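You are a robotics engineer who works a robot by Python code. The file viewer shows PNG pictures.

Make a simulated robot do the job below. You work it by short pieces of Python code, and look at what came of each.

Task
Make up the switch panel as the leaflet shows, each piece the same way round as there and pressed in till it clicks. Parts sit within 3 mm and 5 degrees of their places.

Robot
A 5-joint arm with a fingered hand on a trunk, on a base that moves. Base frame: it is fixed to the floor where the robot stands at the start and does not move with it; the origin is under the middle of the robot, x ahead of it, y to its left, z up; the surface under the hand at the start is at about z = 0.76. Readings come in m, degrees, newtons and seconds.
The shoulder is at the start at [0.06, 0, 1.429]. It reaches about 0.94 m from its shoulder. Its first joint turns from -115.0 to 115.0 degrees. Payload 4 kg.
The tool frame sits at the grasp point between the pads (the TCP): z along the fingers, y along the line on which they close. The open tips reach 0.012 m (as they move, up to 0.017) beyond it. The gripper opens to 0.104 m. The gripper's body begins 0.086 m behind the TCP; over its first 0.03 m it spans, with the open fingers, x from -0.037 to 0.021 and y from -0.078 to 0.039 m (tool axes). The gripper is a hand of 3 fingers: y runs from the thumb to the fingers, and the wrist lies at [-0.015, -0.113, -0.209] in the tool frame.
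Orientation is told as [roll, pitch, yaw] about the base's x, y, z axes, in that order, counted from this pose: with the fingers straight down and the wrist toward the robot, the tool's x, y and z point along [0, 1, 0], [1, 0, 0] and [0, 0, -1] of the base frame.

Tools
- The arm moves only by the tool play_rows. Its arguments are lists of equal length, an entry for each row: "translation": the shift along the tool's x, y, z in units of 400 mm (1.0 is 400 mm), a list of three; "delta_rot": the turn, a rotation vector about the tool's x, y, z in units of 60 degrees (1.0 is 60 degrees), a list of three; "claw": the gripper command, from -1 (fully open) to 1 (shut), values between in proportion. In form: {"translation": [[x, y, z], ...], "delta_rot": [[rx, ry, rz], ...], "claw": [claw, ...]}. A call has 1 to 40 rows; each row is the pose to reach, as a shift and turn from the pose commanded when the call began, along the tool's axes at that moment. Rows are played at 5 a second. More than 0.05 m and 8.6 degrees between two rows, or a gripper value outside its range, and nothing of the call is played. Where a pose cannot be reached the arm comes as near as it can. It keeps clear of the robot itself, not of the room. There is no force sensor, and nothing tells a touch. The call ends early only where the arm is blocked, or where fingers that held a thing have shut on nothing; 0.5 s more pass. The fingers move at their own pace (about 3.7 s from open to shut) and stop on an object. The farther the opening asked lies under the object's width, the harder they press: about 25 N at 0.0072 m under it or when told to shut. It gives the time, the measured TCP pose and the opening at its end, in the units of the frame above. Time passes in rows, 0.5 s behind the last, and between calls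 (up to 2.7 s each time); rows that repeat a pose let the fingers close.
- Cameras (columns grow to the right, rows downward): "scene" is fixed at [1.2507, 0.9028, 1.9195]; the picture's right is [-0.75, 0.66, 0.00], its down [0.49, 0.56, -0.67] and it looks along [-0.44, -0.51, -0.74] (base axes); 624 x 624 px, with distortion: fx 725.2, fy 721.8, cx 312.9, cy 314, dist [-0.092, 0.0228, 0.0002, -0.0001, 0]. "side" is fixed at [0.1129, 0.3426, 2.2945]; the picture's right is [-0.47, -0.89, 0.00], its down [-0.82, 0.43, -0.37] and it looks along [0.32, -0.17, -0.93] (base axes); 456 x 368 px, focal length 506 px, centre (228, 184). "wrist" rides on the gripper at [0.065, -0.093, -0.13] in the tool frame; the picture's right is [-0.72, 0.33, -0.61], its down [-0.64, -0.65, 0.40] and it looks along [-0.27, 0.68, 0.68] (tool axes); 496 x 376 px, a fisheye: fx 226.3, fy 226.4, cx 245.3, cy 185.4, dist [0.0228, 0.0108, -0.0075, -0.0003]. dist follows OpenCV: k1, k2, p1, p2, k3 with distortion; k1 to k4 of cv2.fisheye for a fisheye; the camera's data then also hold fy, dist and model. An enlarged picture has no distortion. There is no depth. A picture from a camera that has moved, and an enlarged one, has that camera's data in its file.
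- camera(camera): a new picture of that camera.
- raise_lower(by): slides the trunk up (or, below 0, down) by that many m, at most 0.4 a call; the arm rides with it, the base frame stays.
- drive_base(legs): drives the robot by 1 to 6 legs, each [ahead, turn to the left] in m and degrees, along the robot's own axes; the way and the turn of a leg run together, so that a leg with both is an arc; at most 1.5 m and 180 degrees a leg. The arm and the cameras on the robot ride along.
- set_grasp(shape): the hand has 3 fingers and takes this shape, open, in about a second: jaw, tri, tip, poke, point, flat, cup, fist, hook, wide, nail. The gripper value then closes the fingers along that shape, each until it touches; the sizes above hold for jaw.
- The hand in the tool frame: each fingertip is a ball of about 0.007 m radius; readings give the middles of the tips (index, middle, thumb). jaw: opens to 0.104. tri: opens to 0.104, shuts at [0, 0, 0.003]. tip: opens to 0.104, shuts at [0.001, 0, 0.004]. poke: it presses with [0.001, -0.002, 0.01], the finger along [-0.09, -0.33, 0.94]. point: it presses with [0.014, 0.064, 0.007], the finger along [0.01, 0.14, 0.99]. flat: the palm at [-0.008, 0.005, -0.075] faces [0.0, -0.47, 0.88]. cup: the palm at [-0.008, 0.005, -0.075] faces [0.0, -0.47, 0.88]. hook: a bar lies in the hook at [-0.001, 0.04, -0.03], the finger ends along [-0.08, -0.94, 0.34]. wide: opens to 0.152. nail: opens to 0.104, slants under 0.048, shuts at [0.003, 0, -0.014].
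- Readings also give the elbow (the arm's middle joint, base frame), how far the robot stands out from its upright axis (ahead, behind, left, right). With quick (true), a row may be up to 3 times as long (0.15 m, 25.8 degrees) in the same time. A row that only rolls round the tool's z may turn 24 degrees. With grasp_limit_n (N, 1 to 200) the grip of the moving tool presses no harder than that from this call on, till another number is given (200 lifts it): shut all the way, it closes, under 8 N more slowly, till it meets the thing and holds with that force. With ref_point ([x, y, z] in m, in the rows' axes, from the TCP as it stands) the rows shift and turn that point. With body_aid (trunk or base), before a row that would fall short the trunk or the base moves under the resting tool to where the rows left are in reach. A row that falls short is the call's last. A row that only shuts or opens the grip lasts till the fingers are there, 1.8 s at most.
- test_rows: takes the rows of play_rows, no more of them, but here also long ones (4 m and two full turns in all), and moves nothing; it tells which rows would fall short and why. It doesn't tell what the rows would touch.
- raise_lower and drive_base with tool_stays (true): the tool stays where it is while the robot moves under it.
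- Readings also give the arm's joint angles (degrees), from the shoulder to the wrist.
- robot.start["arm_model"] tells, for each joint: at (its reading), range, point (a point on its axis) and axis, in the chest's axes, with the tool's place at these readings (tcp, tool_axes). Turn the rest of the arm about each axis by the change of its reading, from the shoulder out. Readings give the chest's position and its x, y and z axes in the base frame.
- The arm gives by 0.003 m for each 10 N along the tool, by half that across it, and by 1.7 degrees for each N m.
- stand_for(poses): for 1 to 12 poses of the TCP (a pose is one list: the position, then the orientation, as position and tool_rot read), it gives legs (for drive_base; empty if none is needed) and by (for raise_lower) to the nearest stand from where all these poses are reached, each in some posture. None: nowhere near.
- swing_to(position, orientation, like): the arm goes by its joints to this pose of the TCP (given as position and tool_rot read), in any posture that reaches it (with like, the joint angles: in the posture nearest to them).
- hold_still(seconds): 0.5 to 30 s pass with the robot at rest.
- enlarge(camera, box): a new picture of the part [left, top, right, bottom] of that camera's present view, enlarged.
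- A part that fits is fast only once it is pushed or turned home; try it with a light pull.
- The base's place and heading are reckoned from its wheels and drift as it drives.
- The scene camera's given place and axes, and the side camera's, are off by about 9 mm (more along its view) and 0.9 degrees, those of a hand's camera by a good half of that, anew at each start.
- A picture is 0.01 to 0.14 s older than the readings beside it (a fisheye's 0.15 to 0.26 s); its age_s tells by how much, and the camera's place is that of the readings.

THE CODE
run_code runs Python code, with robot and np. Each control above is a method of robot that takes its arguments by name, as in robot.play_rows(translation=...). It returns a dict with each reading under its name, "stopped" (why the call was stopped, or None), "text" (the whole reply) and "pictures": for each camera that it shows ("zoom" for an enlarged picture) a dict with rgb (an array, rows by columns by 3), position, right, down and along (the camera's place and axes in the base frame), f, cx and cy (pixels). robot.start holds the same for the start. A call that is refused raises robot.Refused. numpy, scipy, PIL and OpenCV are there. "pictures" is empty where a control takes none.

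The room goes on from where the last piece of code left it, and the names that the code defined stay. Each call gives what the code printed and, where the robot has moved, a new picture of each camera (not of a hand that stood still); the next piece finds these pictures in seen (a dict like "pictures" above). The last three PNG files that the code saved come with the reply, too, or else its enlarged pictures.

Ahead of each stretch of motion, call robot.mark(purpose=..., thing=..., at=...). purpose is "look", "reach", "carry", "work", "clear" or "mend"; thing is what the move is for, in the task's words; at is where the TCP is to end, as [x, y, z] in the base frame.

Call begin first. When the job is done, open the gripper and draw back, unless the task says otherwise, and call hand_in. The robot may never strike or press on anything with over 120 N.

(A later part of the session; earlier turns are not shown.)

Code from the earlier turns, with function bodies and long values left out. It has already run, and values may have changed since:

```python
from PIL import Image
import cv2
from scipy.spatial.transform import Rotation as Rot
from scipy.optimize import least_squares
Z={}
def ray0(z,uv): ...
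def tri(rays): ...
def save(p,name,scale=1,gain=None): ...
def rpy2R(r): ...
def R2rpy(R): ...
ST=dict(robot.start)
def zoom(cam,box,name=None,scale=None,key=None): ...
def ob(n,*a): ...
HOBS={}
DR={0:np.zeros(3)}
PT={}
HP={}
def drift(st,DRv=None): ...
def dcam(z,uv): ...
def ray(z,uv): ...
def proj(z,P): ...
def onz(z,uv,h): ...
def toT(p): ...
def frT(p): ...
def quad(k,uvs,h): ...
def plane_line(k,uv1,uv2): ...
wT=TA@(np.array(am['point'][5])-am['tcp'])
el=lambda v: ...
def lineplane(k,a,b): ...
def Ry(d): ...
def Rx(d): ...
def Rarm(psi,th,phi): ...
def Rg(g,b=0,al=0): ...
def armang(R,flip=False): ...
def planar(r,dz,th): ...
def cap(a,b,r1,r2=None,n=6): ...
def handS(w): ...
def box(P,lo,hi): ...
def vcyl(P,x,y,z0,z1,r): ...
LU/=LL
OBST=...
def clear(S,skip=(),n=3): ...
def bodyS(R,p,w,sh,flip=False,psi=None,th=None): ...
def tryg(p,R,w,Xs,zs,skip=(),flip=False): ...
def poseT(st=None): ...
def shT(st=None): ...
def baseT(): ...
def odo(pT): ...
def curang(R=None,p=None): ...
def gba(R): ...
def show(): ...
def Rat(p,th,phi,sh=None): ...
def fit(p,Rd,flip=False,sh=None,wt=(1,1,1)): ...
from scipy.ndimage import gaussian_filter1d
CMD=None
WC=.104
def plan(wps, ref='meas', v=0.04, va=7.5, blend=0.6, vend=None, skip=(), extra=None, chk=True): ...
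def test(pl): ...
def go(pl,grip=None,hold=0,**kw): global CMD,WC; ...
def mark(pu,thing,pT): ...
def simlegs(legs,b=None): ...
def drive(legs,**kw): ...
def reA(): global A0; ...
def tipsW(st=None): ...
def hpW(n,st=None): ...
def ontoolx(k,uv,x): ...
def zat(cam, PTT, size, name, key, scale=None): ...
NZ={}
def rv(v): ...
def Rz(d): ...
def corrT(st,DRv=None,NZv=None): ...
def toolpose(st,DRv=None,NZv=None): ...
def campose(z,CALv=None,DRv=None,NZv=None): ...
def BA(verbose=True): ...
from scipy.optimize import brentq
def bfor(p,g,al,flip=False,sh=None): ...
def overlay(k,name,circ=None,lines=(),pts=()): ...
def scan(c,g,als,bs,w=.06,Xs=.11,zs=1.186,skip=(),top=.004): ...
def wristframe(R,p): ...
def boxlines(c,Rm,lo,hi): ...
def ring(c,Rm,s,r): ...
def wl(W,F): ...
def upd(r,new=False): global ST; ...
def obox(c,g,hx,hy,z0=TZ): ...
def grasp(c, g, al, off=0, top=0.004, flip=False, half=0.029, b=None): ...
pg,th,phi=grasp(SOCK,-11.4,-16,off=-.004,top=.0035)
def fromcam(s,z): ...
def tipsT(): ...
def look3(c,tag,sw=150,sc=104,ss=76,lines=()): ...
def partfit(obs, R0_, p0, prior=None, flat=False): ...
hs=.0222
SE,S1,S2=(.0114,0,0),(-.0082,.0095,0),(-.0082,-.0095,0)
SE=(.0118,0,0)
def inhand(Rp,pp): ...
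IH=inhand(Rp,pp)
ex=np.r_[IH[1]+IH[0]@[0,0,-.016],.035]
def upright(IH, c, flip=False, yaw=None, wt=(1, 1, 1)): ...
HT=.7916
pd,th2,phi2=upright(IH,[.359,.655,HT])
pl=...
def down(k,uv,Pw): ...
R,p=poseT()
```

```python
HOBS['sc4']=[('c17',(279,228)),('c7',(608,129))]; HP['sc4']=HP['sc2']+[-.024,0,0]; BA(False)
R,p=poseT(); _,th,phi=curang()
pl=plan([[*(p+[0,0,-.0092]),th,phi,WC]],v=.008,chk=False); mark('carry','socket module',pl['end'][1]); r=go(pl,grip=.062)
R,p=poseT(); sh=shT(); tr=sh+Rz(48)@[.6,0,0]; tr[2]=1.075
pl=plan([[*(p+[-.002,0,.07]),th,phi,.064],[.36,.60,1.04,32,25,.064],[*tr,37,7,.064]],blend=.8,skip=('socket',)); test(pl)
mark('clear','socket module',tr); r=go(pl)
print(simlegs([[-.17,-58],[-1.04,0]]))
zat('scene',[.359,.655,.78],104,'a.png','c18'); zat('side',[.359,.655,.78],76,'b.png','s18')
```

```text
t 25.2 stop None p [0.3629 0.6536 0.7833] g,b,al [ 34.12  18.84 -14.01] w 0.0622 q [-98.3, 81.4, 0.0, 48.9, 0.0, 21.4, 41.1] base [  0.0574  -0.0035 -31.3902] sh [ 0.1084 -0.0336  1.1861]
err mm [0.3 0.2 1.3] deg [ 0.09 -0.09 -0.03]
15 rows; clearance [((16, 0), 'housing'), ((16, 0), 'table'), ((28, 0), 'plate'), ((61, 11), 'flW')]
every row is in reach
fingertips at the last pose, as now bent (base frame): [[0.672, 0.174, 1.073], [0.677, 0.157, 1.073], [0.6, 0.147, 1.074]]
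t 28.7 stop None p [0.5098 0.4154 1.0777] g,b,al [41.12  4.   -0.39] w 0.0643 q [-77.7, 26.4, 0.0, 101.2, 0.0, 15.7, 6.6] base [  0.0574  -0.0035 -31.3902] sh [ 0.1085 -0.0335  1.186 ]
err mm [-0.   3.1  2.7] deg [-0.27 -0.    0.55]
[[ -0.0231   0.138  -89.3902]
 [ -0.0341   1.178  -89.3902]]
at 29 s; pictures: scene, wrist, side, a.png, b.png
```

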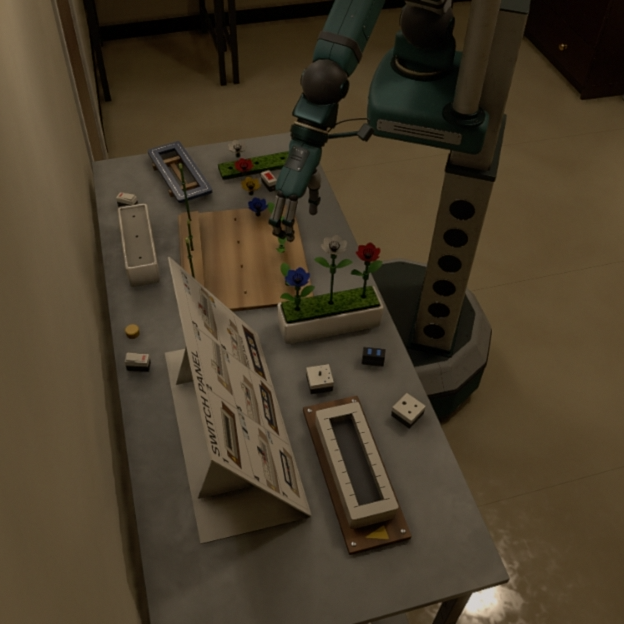

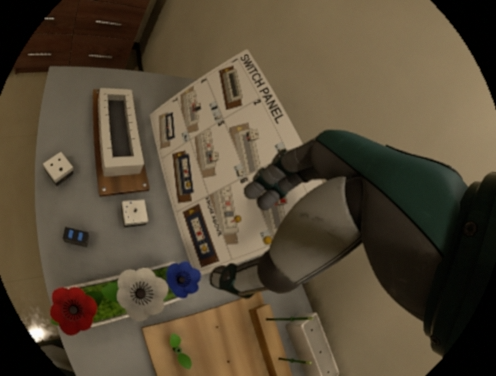

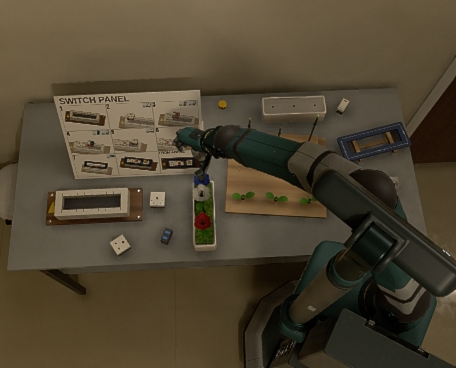

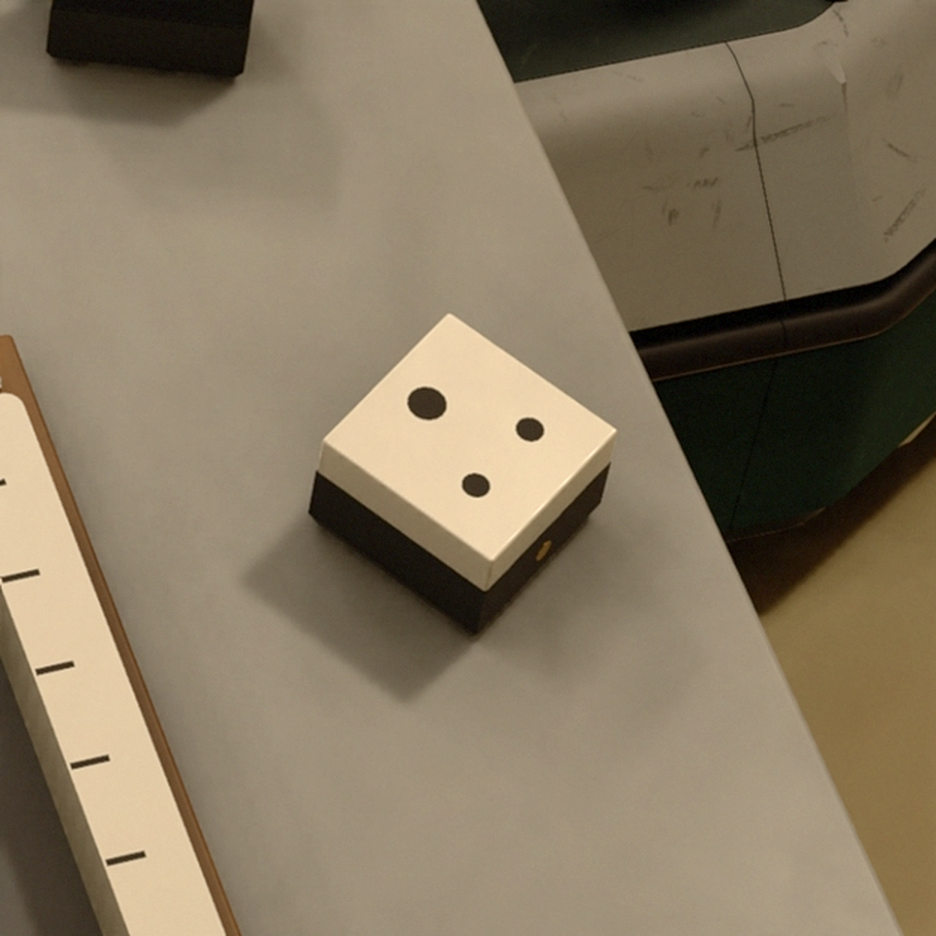

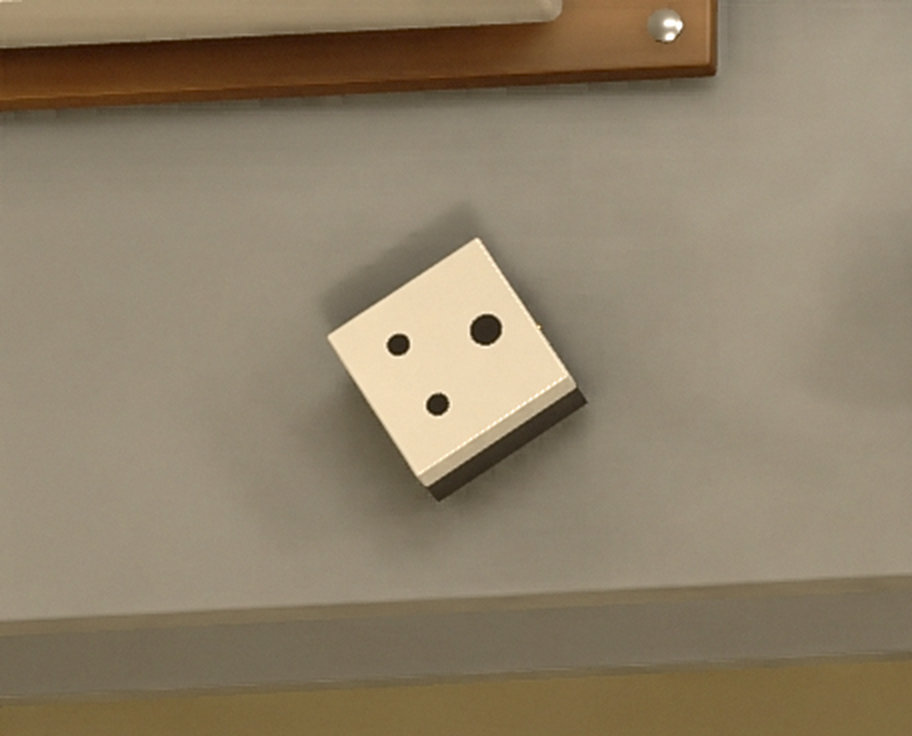

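```python
q1=quad('s18',[(328,337),(479,238),(570,375),(418,475)],HT); q2=quad('c18',[(492,561),(323,441),(450,313),(617,431)],HT)
z=zat('wrist',[.625,.465,.82],80,None,'t',scale=2)
# rectify the leaflet's last cell
u,v=np.meshgrid(np.linspace(.535,.388,1100),np.linspace(.10,.01,670)); P=np.array([.5905,0,.7655])+v[...,None]*LU+u[...,None]*np.array([0,1,0])
uv=proj(z,frT(P.reshape(-1,3))).reshape(670,1100,2).astype('float32'); Image.fromarray(cv2.remap(np.array(save(z,None,2)),uv[...,0],uv[...,1],cv2.INTER_CUBIC)).save('a.png')
zat('wrist',[.47,.64,.80],170,'b.png','w18'); print(proj('w18',[PT[n] for n in ['slotFL','slotNL','slotFR','slotNR','screwNR','screwFR','usb1','usb2','dimbig','dimsmall']]))
```

```text
s18 c [0.3589 0.6543 0.7916] e1 0.0445 -57.5 e2 0.0438 -147.3
c18 c [0.3594 0.6552 0.7916] e1 0.0441 -57.4 e2 0.0441 -147.4
[[697.0659 274.2549]
 [610.1713 257.9009]
 [755.3421 513.3298]
 [662.0402 513.5359]
 [623.275  628.2121]
 [799.324  613.4937]
 [486.1902 818.4486]
 [430.3994 813.4516]
 [742.1656 678.9686]
 [750.5934 739.8823]]
at 29 s; pictures: a.png, b.png
```

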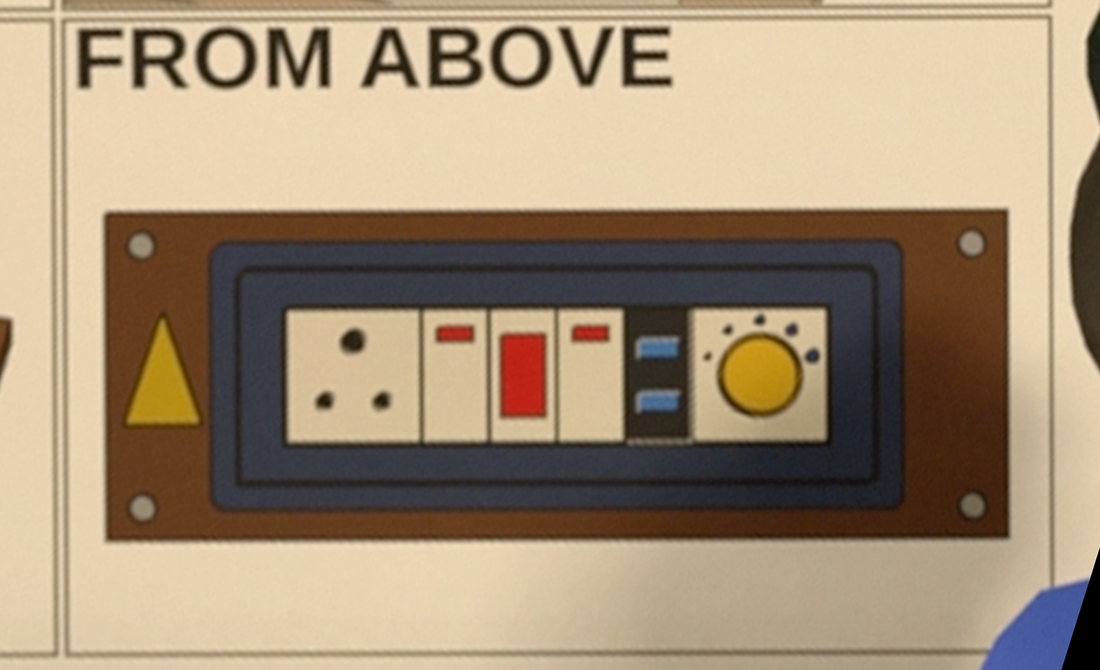

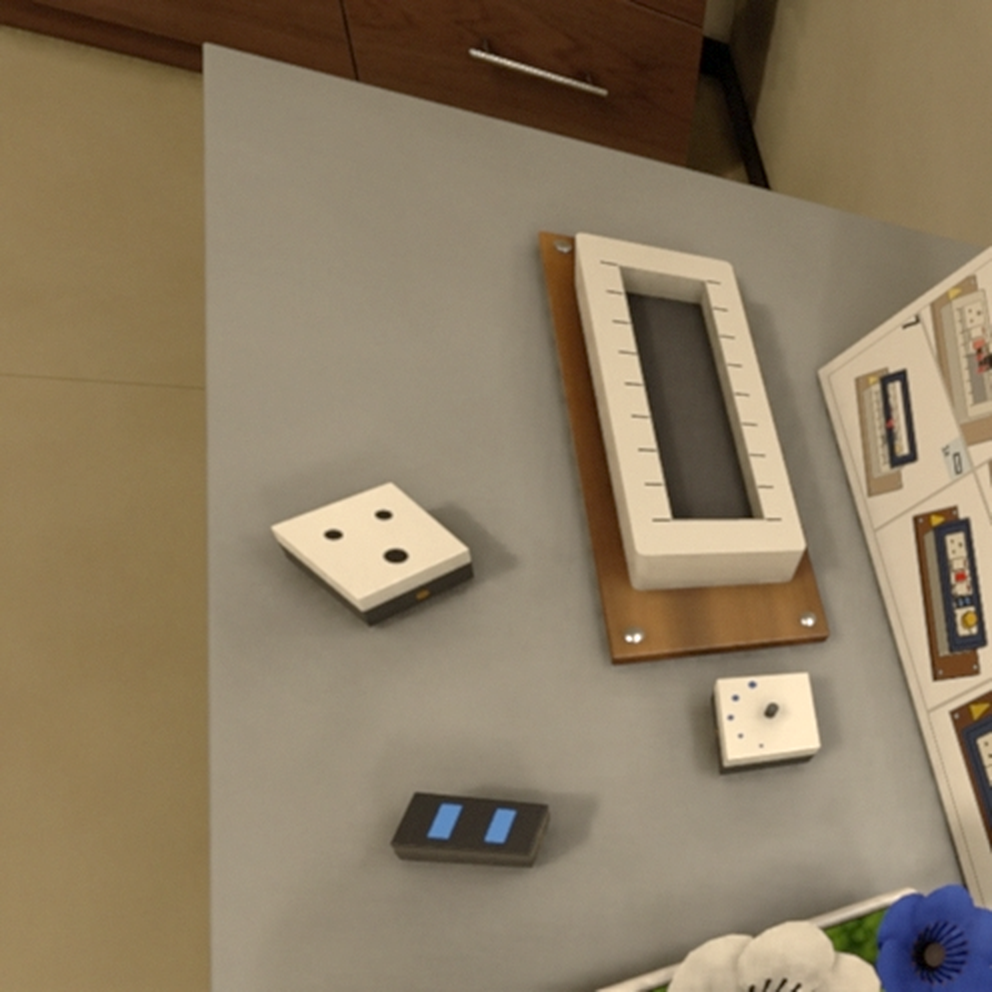

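```python
SOCK=np.array([.3591,.6547,HT]); OBST['socket']=obox(SOCK,-57.4,hs,hs)
def standY(p,R,Xs,flip=False):
    psi=armang(R,flip)[0]; W=p+R@wT; return W[1]-(W[0]-Xs)*np.tan(np.radians(psi))
def lineerr(b,p,R,flip=False):
    psi=armang(R,flip)[0]; W=p+R@wT; sh=np.r_[b[:2],0]+Rz(b[2])@[.06,0,0]; d=(W-sh)@Rz(psi); return d[1],d[0]
def solvelegs(fn,p,R,flip=False,lo=-1.5,hi=1.5):
    x=brentq(lambda x:lineerr(simlegs(fn(x))[-1],p,R,flip)[0],lo,hi); L=fn(x); b=simlegs(L); print('legs',np.round(L,4).tolist(),'\n',b,'r',lineerr(b[-1],p,R,flip)[1],'psi',armang(R,flip)[0]); return L
L=solvelegs(lambda x:[[-.17,-57],[x,0]],SOCK,Rg(-57.4,5))
mark('reach','socket module',SOCK); r=drive(L)
R,p=poseT(); zat('scene',p+R@[0,-.02,-.07],150,'b.png','c19'); zat('side',p+R@[0,-.02,-.07],90,'c.png','s19'); zat('wrist',[.47,.72,.80],170,'a.png','w19')
```

```text
legs [[-0.17, -57.0], [-1.0503, 0.0]] 
 [[ -0.0244   0.1375 -88.3902]
 [ -0.0539   1.1874 -88.3902]] r 0.5097585234078079 psi -50.80645722802881
t 36.5 stop None p [0.5937 0.9854 1.0778] g,b,al [-19.45   4.13  -0.31] w 0.0643 q [-77.7, 26.3, 0.0, 101.4, 0.0, 15.5, 6.8] base [  0.0082   1.1709 -91.7902] sh [0.0059 1.1118 1.1861]
at 36 s; pictures: scene, wrist, side, b.png, c.png, a.png
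```

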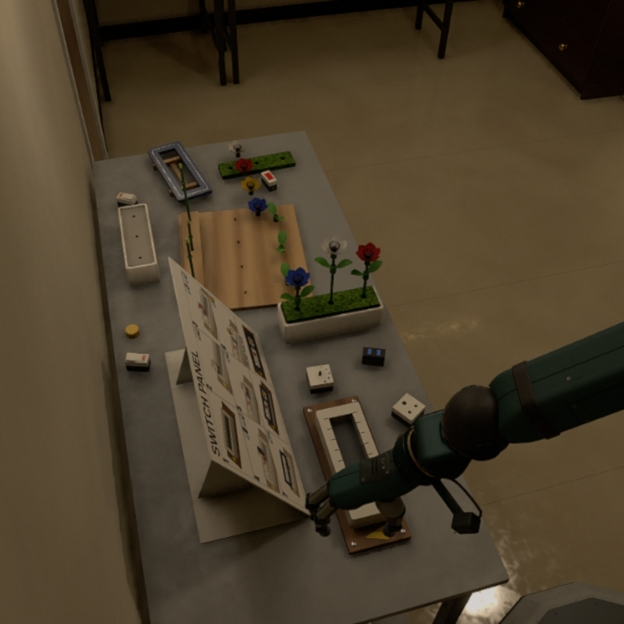

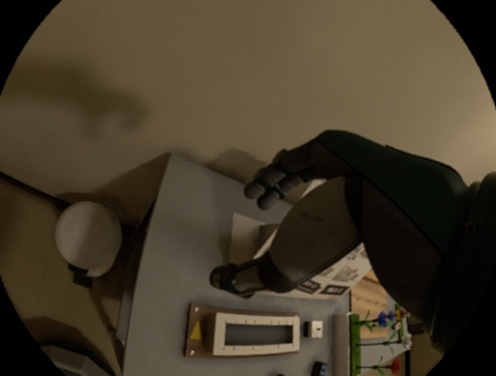

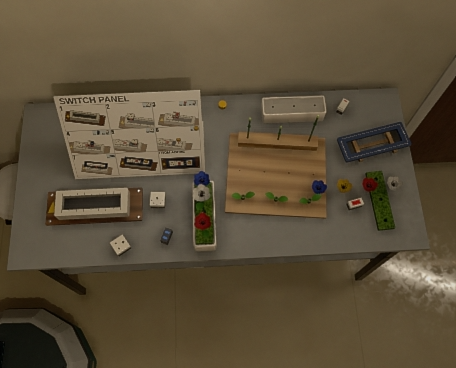

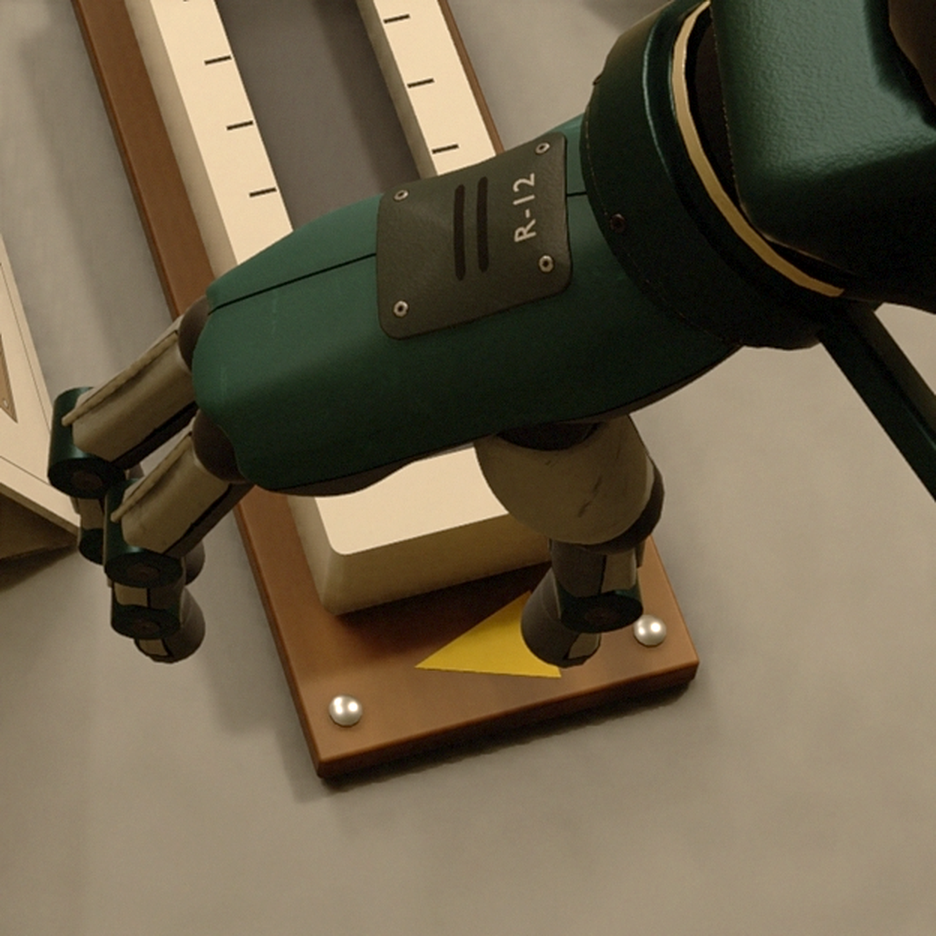

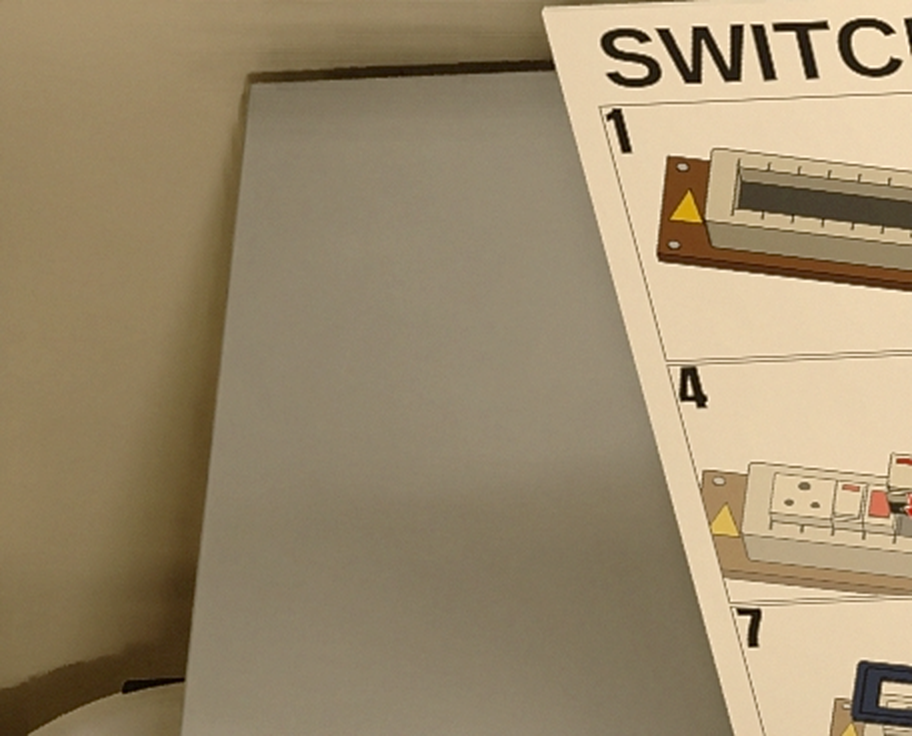

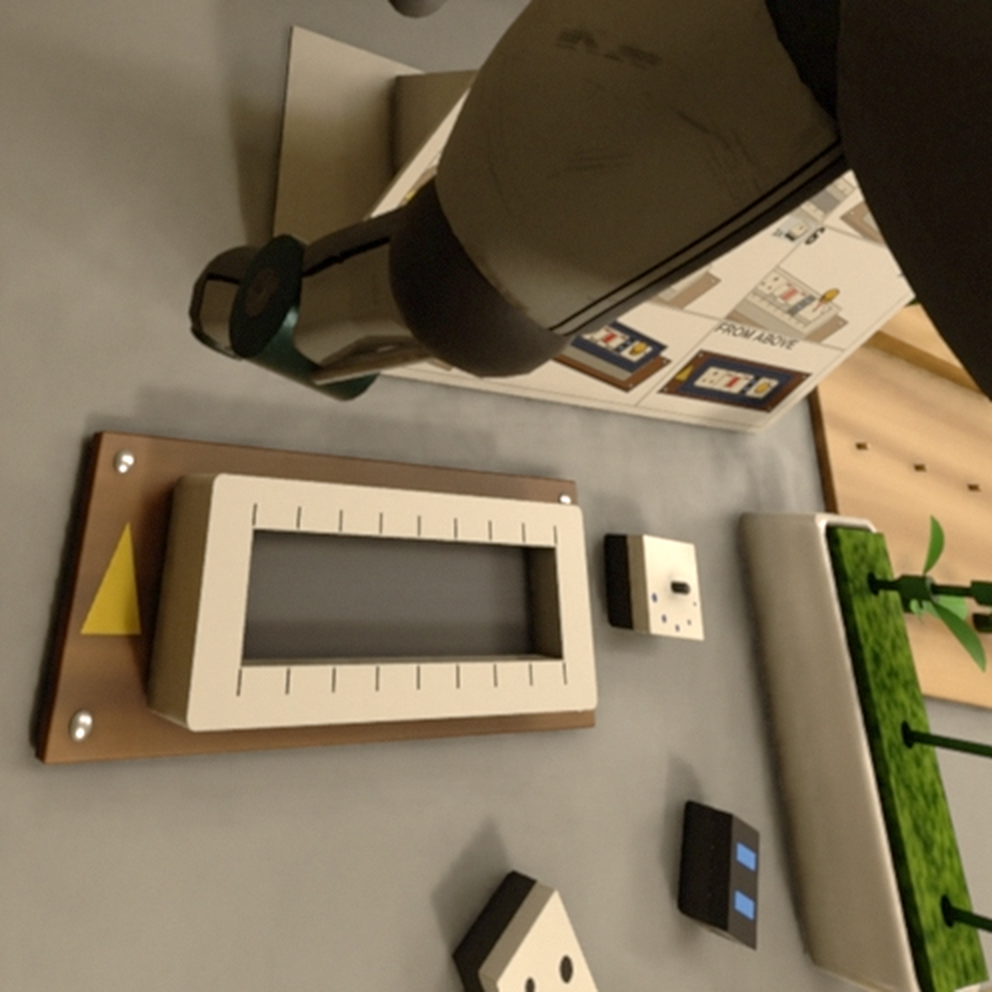

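```python
ob('slotFL','w19',(253,529)); ob('slotNL','w19',(241,666)); ob('slotFR','w19',(556,548)); ob('slotNR','w19',(563,660)); ob('screwFL','w19',(125,461)); ob('screwNL','w19',(82,725)); ob('usb1','w19',(746,857)); ob('usb2','w19',(745,906)); ob('dimbig','w19',(655,597))
for n,uv in dict(sc1=(401,309),sc2=(546,264),sc3=(401,194),sc4=(543,148)).items(): HOBS[n].append(('c19',uv))
BA(); print(NZ[ST['time_s']],DR,HP,[(n,toT(PT[n])) for n in ['slotFL','slotNL','slotFR','slotNR','sockEb','tabNR']]); show()
def loc(obs,sig=(.001,.15),base=True):
    st=ST; t=st['time_s']; s_=st['stand']; d0=DR[s_].copy()
    def f(x):
        D={s_:x[:3]}; N={t:x[3:]}; R,p=toolpose(st,D,N); r=[]
        for k,uv,m in obs:
            Rc,pc=campose(Z[k],None,D,N)
            w=(p+R@HP[m] if m in HP else PT[m]) if isinstance(m,str) else p+R@np.array(st['fingertips'][m]) if isinstance(m,int) else frT(m)
            q=(w-pc)@Rc; r.append((q-np.linalg.norm(q)*dcam(Z[k],uv))/.0004)
        return np.concatenate(r+[x[3:]/np.array([sig[0]]*3+[sig[1]]*3),(x[:3]-d0)/(np.array([.05,.05,3])*(1 if base else 1e-4))])
    s=least_squares(f,np.r_[d0,np.zeros(6)],x_scale=[.001,.001,.1]+[.001]*3+[.1]*3,loss='soft_l1',f_scale=2); p0=poseT()[1]
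    DR[s_]=s.x[:3]; NZ[t]=s.x[3:]; print('res',np.round(np.linalg.norm(s.fun[:3*len(obs)].reshape(-1,3),axis=1)*.4,1),'drift',DR[s_],'nz',NZ[t],'moved',poseT()[1]-p0); show()
HT=PT['sockEb'][2]
q1=quad('s18',[(328,337),(479,238),(570,375),(418,475)],HT); q2=quad('c18',[(492,561),(323,441),(450,313),(617,431)],HT); SOCK=(q1+q2).mean(0)/2
pg,th,phi=grasp(SOCK,-57.4,0,top=.0045)
```

```text
rms mm 0.60 ['boardNR w2 0.9', 'slotFR w1 1.1', 'slotFL w19 0.9', 'dimbig w19 1.1', 'lamp2 w2 0.7']
hand ['1.4 c10 2', '1.1 s11 2', '0.9 c7 1', '0.9 c11 2', '0.7 s13 0', '0.7 c11 0', '0.6 w4 0']
{'scene': array([-0.0032, -0.0088,  0.0047, -1.1586,  0.2868, -1.4753]), 'side': array([ 0.0011,  0.0075,  0.0067, -0.1406,  0.3138, -0.1127]), 'wrist': array([-0.0048,  0.0006,  0.0031, -0.3136,  0.3801, -0.0525])} -24.726666770100067
[-0.      0.     -0.0008 -0.2061  0.0627  0.0007] {0: array([0., 0., 0.]), 1: array([0.0013, 0.0001, 0.5906]), 2: array([-0.0197,  0.0008,  0.6928])} {'sc1': array([ 0.0038, -0.0003, -0.1149]), 'sc2': array([ 0.0036, -0.0255, -0.1328]), 'led': array([ 0.0742, -0.095 , -0.1355]), 'sc3': array([-0.0208,  0.0001, -0.1152]), 'sc4': array([-0.0209, -0.0249, -0.1332])} [('slotFL', array([0.5165, 0.8325, 0.8095])), ('slotNL', array([0.4714, 0.8326, 0.8094])), ('slotFR', array([0.5165, 0.6525, 0.8097])), ('slotNR', array([0.4714, 0.6523, 0.8097])), ('sockEb', array([0.7859, 0.2871, 0.7919])), ('tabNR', array([ 0.3051, -0.2962,  0.7589]))]
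t 36.5 stop None p [0.5867 0.979  1.077 ] g,b,al [-19.34   3.94  -0.21] w 0.0643 q [-77.7, 26.3, 0.0, 101.4, 0.0, 15.5, 6.8] base [  0.0008   1.1634 -91.6805] sh [-0.0013  1.1042  1.1861]
s18 c [0.3588 0.6547 0.7919] e1 0.0445 -57.5 e2 0.0438 -147.3
c18 c [0.3594 0.6557 0.7919] e1 0.0441 -57.4 e2 0.0441 -147.4
b 3.4 th 37.1 phi 5.6 [-0.0008  0.001  -0.0009] tips [[29.9, 8.6, -4.6], [29.9, -8.6, -5.1], [-29.8, 2.2, -4.5]]
at 36 s; pictures: none, as the robot has not moved
```

```python
def plan(wps,ref='meas',v=.04,va=7.5,blend=.6,skip=(),extra=None,chk=True,ramp=4.):
    R,p=poseT() if ref=='meas' else CMD; _,th,phi=curang(R,p); sh=shT()
    K=np.array([[*p,th,phi,WC]]+[list(w) for w in wps],float)
    D=np.vstack([np.linspace(K[i],K[i+1],60,endpoint=False) for i in range(len(K)-1)]+[K[-1:]])
    def cost(D):
        Rs=Rot.from_matrix([Rat(d[:3],d[3],d[4],sh)[0] for d in D]); return np.r_[0,np.cumsum(np.maximum(np.linalg.norm(np.diff(D[:,:3],axis=0),axis=1)/v,np.degrees((Rs[1:]*Rs[:-1].inv()).magnitude())/va)+1e-6)]
    itp=lambda s,c,D:np.array([np.interp(s,c,D[:,j]) for j in range(6)]).T
    c=cost(D); N=300; D=itp(np.linspace(0,c[-1],N),c,D)
    if len(K)>2 and blend:
        E=np.vstack([2*D[0]-D[:0:-1],D,2*D[-1]-D[-2::-1]]); D=gaussian_filter1d(E,min(blend/c[-1]*N,60),axis=0)[N-1:2*N-1]
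    c=cost(D); n=1
    while True:
        i=np.arange(n); st=np.minimum(1,np.minimum((i+1)/2.5,((n-i)/ramp)**1.7))
        if st.sum()>=c[-1]: break
        n+=1
    Q=itp(np.cumsum(st)/st.sum()*c[-1],c,D); rows=dict(translation=[],delta_rot=[],claw=[]); worst={}
    for i,q in enumerate(Q):
        Rq,psi=Rat(q[:3],q[3],q[4],sh)
        rows['translation'].append(((q[:3]-p)@R/.4).tolist()); rows['delta_rot'].append((np.degrees(Rot.from_matrix(R.T@Rq).as_rotvec())/60).tolist()); rows['claw'].append(float(np.clip(1-q[5]/.052,-1,1)))
        if chk:
            S,j=bodyS(Rq,q[:3],max(q[5],.045 if extra is not None else .01),sh,psi=psi,th=q[3])
            if extra is not None: e=np.atleast_2d(extra); S=np.vstack([S,np.c_[q[:3]+e[:,:3]@Rq.T,e[:,3]]])
            if j is None or j[1]>147 or abs(j[2])>115 or j[0]<-18: print('row',i,'joint?',j)
            for d,k in clear(S,skip):
                if k not in worst or d<worst[k][0]: worst[k]=(d,i)
    if chk: print(n,'rows; clearance',sorted([(v_,k) for k,v_ in worst.items()])[:4])
    return dict(rows=rows,end=(Rq,Q[-1,:3].copy()),w=Q[-1,5],Q=Q)
def test(pl):
    t=robot.test_rows(**pl['rows'])['text']; ok=t.startswith('every row is in reach')
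    if not ok: print(t)
    return ok
pl=plan([[*(pg+[.02,.03,.13]),th,phi,.064],[*(pg+[0,0,.018]),th,phi,.064]],blend=1); assert test(pl)
mark('reach','socket module',pg); r=go(pl)
look3(SOCK+[0,0,.02],'20',150,130,76,lines=boxlines(SOCK,Rz(-57.4),[-hs,-hs,-.032],[hs,hs,0])[1:2])
```

```text
16 rows; clearance [((15, 15), 'socket'), ((39, 15), 'table'), ((57, 13), 'housing'), ((107, 11), 'plate')]
t 40.0 stop None p [0.3626 0.6554 0.8087] g,b,al [-57.25   3.29  -0.06] w 0.0643 q [-38.8, 57.2, 0.0, 102.7, 0.0, -16.9, 5.6] base [  0.0008   1.163  -91.7805] sh [-0.0011  1.105   1.1866]
err mm [ 1.3 -0.1 -0.6] deg [-0.01  0.13  0.15]
at 40 s; pictures: scene, wrist, side, a.png, b.png, c.png
```

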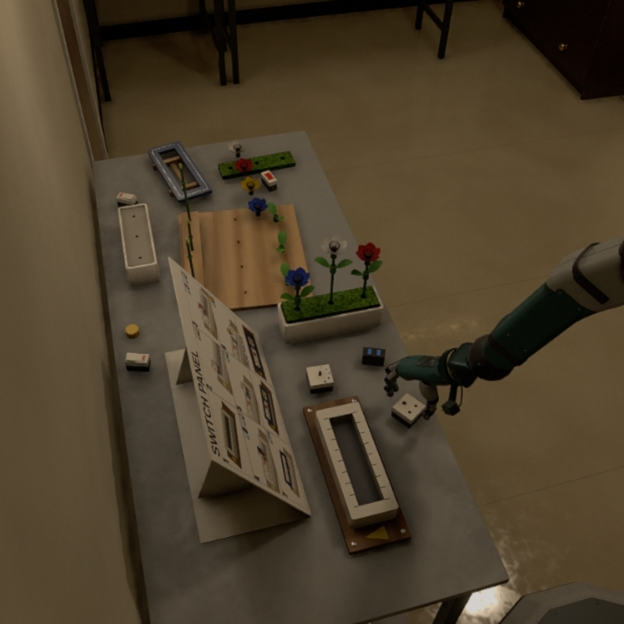

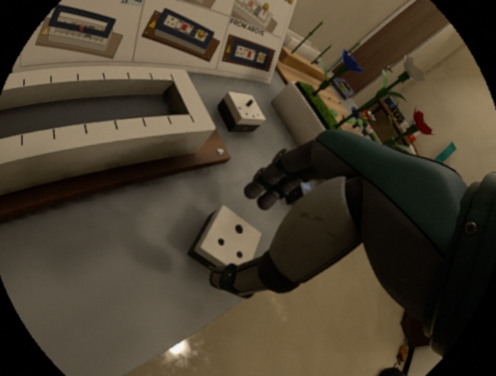

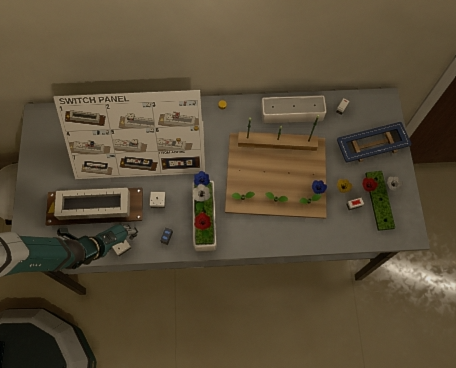

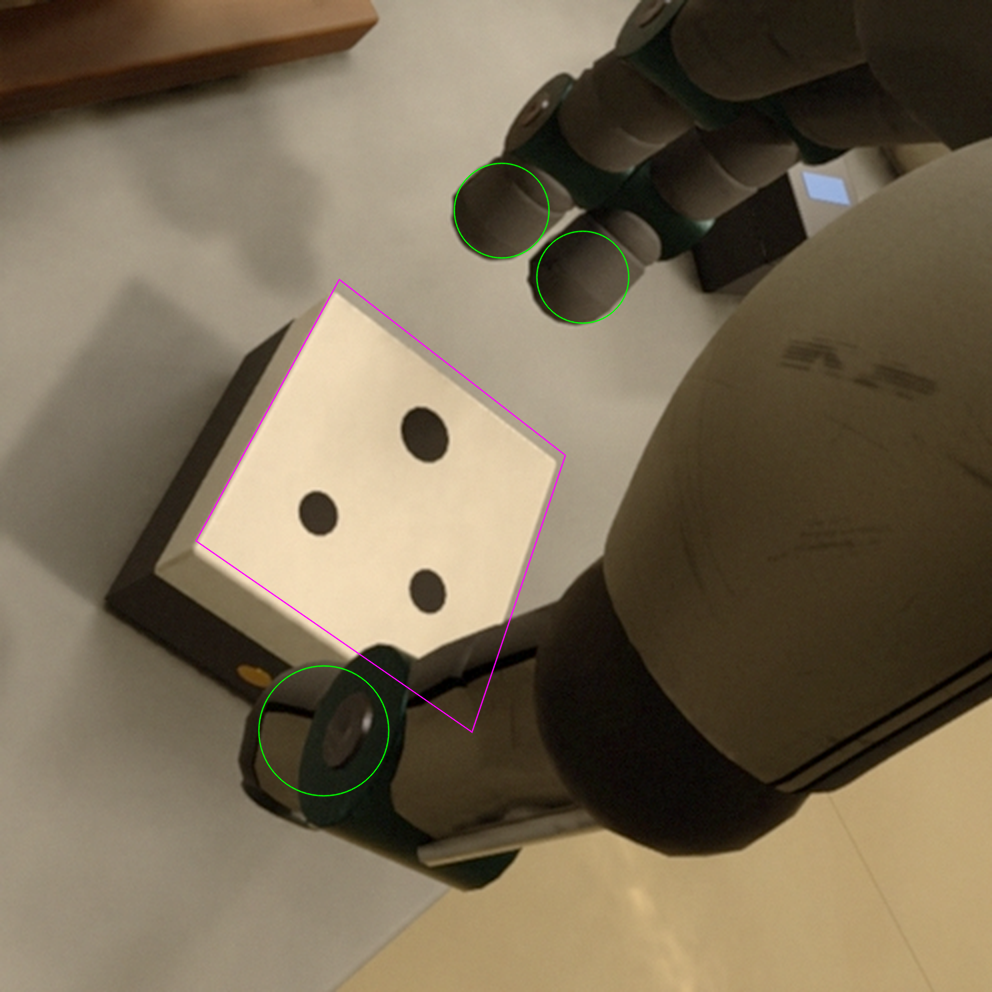

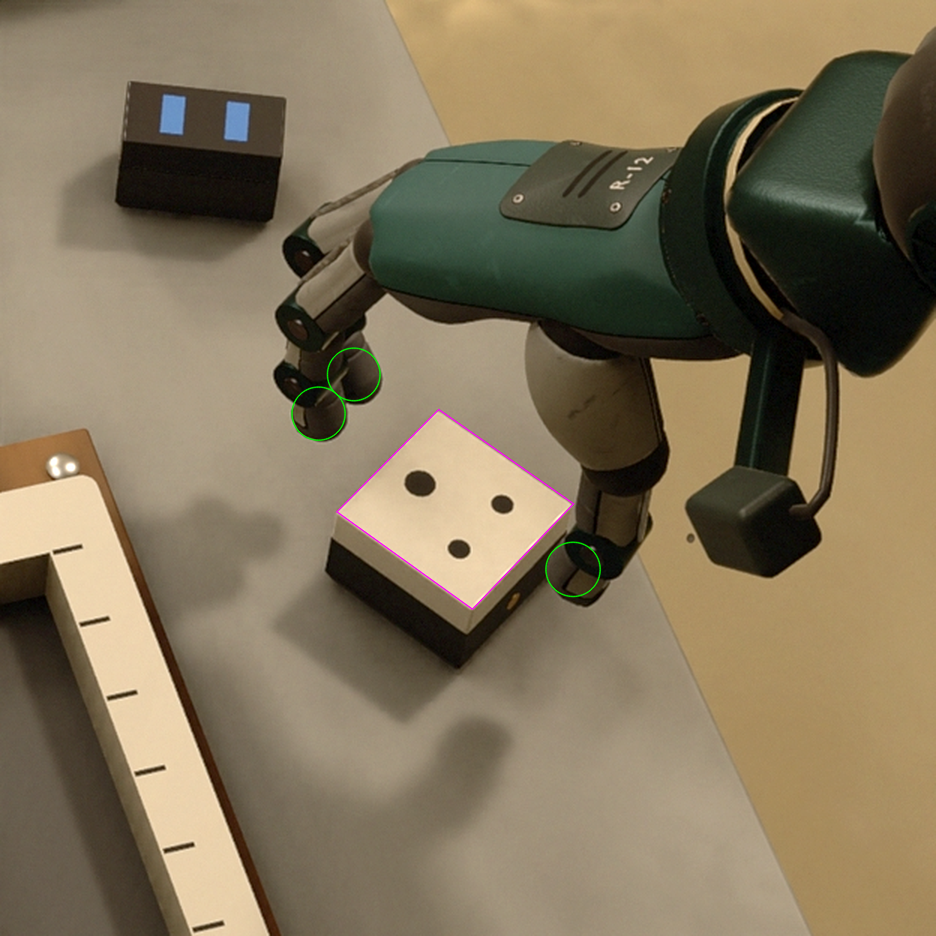

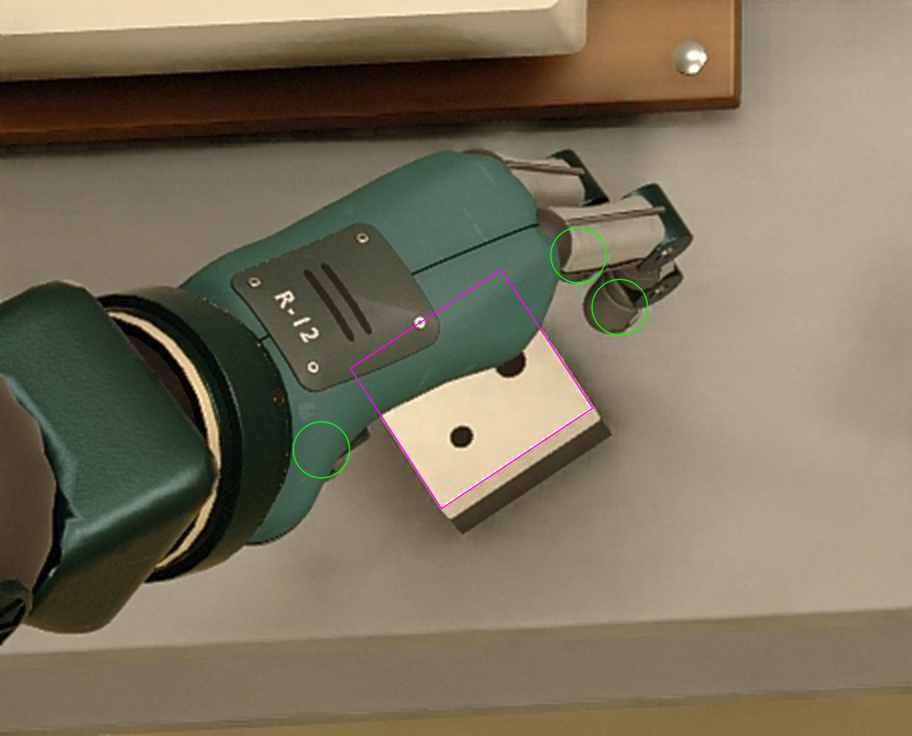

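```python
mp=lambda c,g,m:np.array(c)+Rz(g)@np.array(m)
loc([('c20',(518,199),'sc1'),('c20',(615,207),'sc2'),('c20',(690,538),'led'),('s20',(362,238),'sc1'),('s20',(254,283),'sc2'),('s20',(420,323),'sc3'),('s20',(313,367),'sc4'),
 ('w20',(425,434),mp(SOCK,-57.4,SE)),('w20',(318,513),mp(SOCK,-57.4,S1)),('w20',(427,591),mp(SOCK,-57.4,S2))])
pg,th,phi=grasp(SOCK,-57.4,-.5,top=.0038)
pl=plan([[*pg,th,phi,.054]],v=.012,ramp=2.5); r=go(pl,grip=.03,grasp_limit_n=22); print(ST['fingertips'])
look3(SOCK+[0,0,.0],'21',130,104,0,lines=boxlines(SOCK,Rz(-57.4),[-hs,-hs,-.032],[hs,hs,0])[1:2])
```

```text
res [0.5 0.2 0.1 0.2 0.1 0.4 0.1 0.3 0.4 0.3] drift [-0.0206  0.0006  0.8181] nz [-0.     -0.      0.0012 -0.4047 -0.1341  0.0006] moved [0.0004 0.0002 0.002 ]
t 40.0 stop None p [0.363  0.6556 0.8107] g,b,al [-57.13   3.46   0.16] w 0.0643 q [-38.8, 57.2, 0.0, 102.7, 0.0, -16.9, 5.6] base [  0.0001   1.1624 -91.6552] sh [-0.0017  1.1045  1.1866]
b 3.4 th 36.6 phi 5.7 [-0.0008  0.001  -0.0009] tips [[29.8, 8.6, -4.4], [29.8, -8.6, -5.0], [-29.8, 2.2, -3.8]]
4 rows; clearance [((3, 3), 'socket'), ((21, 3), 'table'), ((51, 2), 'plate')]
t 42.1 stop None p [0.3601 0.6558 0.791 ] g,b,al [-57.59   3.7   -0.5 ] w 0.0396 q [-38.6, 59.9, 0.0, 101.3, 0.0, -17.4, 5.9] base [  0.0001   1.1624 -91.6552] sh [-0.0016  1.1044  1.1866]
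err mm [-1.2  0.3 -0.8] deg [ 0.17 -0.28 -0.19]
[[0.0061, 0.0267, 0.0043], [-0.0113, 0.0285, 0.0031], [0.0003, -0.0256, 0.0033]]
at 42 s; pictures: scene, wrist, side, a.png, b.png
```

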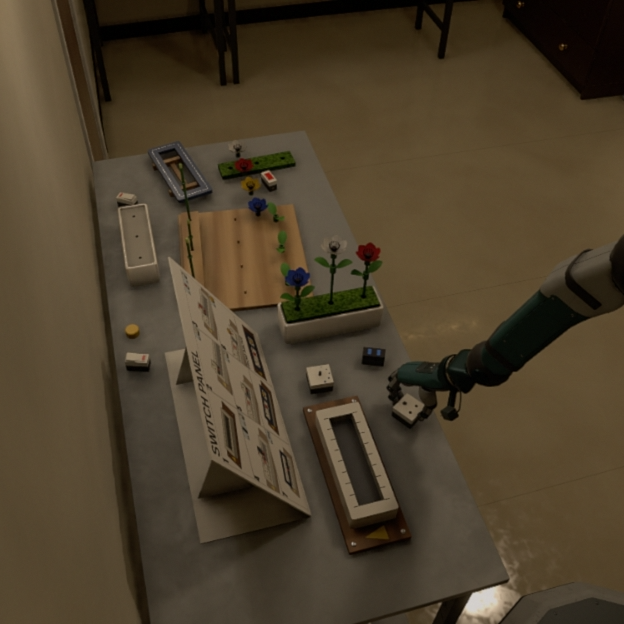

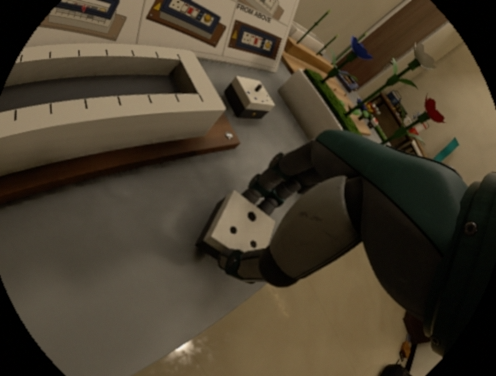

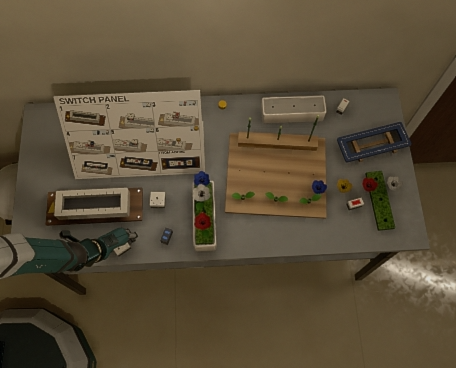

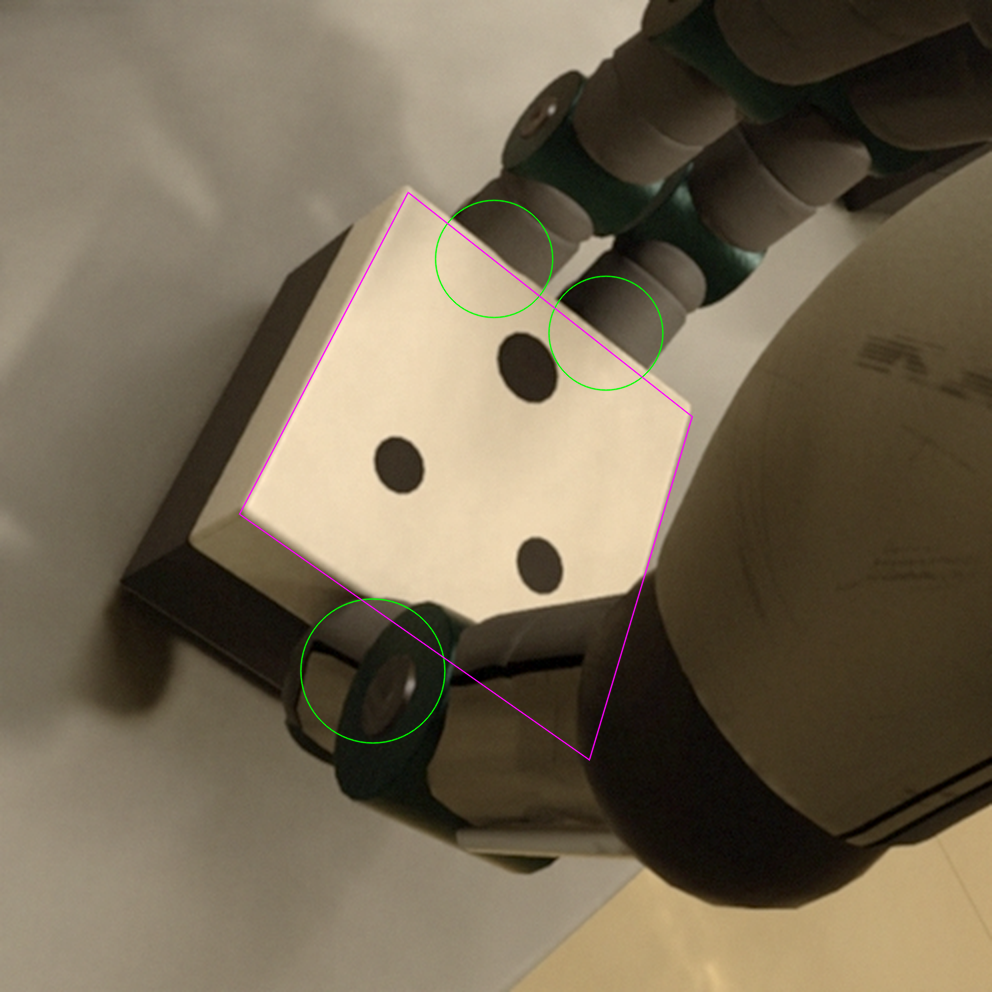

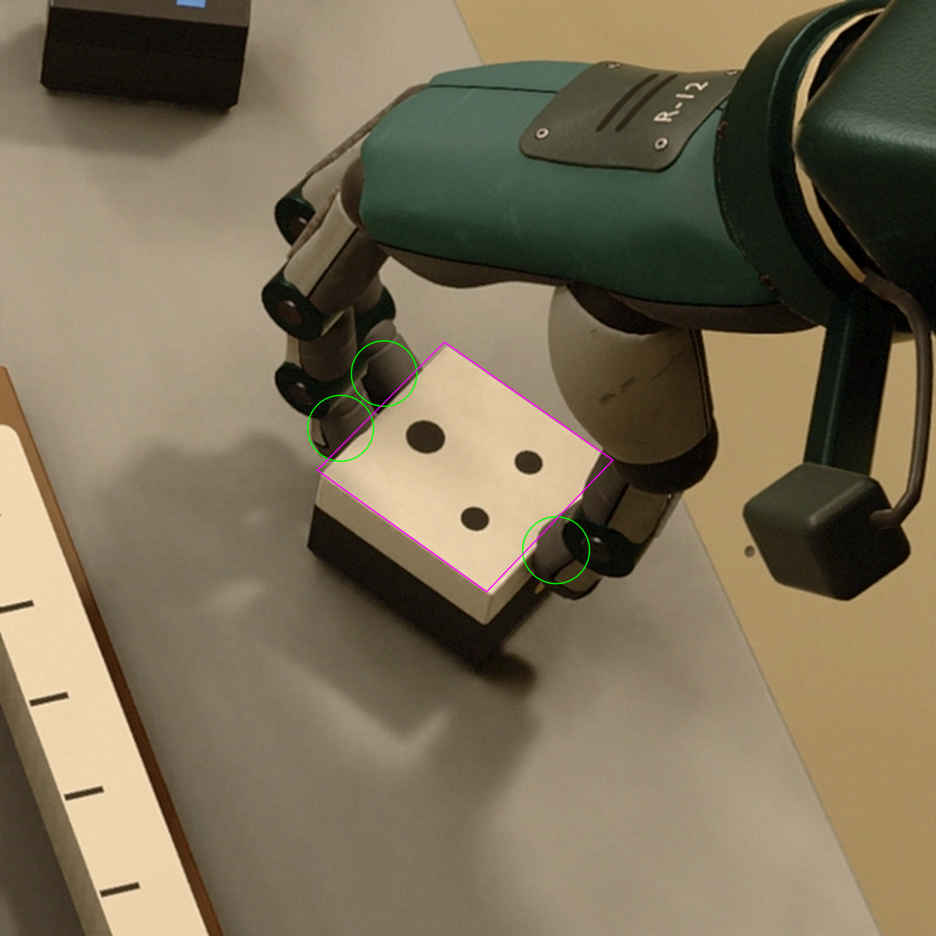

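```python
loc([('c21',(542,133),'sc1'),('c21',(661,143),'sc2'),('c21',(750,551),'led')],base=False)
Rp,pp=partfit([('w21',(527,368),SE),('w21',(399,465),S1),('w21',(540,565),S2),('w21',(406,185),(hs,hs,0)),('w21',(692,405),(hs,-hs,0)),('c21',(425,437),SE),('c21',(475,519),S1),('c21',(528,462),S2),('c21',(322,471),(hs,hs,0)),('c21',(447,345),(hs,-hs,0)),('c21',(491,595),(-hs,hs,0))],Rz(-57.4),SOCK,flat=True)
IH=inhand(Rp,pp)
SX=np.mean([toT(PT[n])[0] for n in ['slotFL','slotNL','slotFR','slotNR']]); SY=np.mean([toT(PT[n])[1] for n in ['slotFL','slotNL','slotFR','slotNR']]); SZ=np.mean([PT[n][2] for n in ['slotFL','slotNL','slotFR','slotNR']]); print(SX,SY,SZ)
def seat(u): return np.array([SX,SY+.09-.0225*u,SZ+.012])
Rd=IH[0].T; pd=seat(1)-Rd@IH[1]
L=solvelegs(lambda x:[[x,0]],pd,Rd)
def prepose(L,pd,Rd,flip=False):
    b0=baseT(); b1=simlegs(L)[-1]; p=np.r_[b0[:2],0]+Rz(b0[2]-b1[2])@(pd-np.r_[b1[:2],0]); _,th,phi=armang(Rd,flip); return p,th,phi
p1,th1,phi1=prepose(L,pd+[0,0,.04],Rd); R,p=poseT(); _,th,phi=curang()
def exs(IH,hx,hy): return np.array([[*(IH[1]+IH[0]@[a*hx,b*hy,-.032]),.001] for a in(-1,0,1) for b in(-1,0,1)])
pl=plan([[*(p+[0,0,.06]),th,phi,WC],[.42,.80,.87,th1,phi1,WC],[*p1,th1,phi1,WC]],skip=('socket',),extra=exs(IH,hs,hs),blend=1); assert test(pl)
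mark('carry','socket module',pd); r=go(pl); r=drive(L)
R,p=poseT(); zat('wrist',seat(1)+[0,0,.02],150,'a.png','w22'); zat('scene',p+[-.02,0,.04],140,'b.png','c22'); zat('side',p+[0,0,.03],76,'c.png','s22')
```

```text
res [0.1 0.  0.1] drift [-0.0206  0.0006  0.8181] nz [-0.0007  0.001   0.0001 -0.0464 -0.0315  0.0173] moved [-0.0011  0.0006 -0.0011]
t 42.1 stop None p [0.359  0.6563 0.79  ] g,b,al [-57.57   3.65  -0.86] w 0.0396 q [-38.6, 59.9, 0.0, 101.3, 0.0, -17.4, 5.9] base [  0.0001   1.1624 -91.6552] sh [-0.0016  1.1044  1.1866]
part p [0.3586 0.6564 0.7923] tiltX,tiltY,yaw [  0.    -0.   -56.92] res mm [0.1 0.2 0.3 0.2 0.4 0.2 0.3 0.1 0.6 0.1 0.3]
0.49396354714928203 0.7424897054932669 0.809582360270987
legs [[0.3489, 0.0]] 
 [[ -0.01     0.8136 -91.6552]] r 0.396412994644245 psi 4.267128354548584
17 rows; clearance [((16, 0), 'table'), ((29, 5), 'housing'), ((49, 0), 'plate')]
t 45.9 stop None p [0.5046 1.1585 0.8578] g,b,al [-0.72  3.62 -1.08] w 0.0387 q [-95.6, 45.1, 0.0, 119.2, 0.0, -20.4, 6.2] base [  0.0001   1.1624 -91.6552] sh [-0.0016  1.1046  1.1866]
err mm [ 0.3 -0.6 -1.5] deg [-0.02  0.22  0.15]
t 48.3 stop None p [0.4977 0.8026 0.8583] g,b,al [-0.42  3.63 -1.09] w 0.0387 q [-95.5, 45.0, 0.0, 119.3, 0.0, -20.3, 6.1] base [ -0.0067   0.8026 -91.0552] sh [-0.0098  0.7436  1.1855]
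at 48 s; pictures: scene, wrist, side, a.png, b.png, c.png
```

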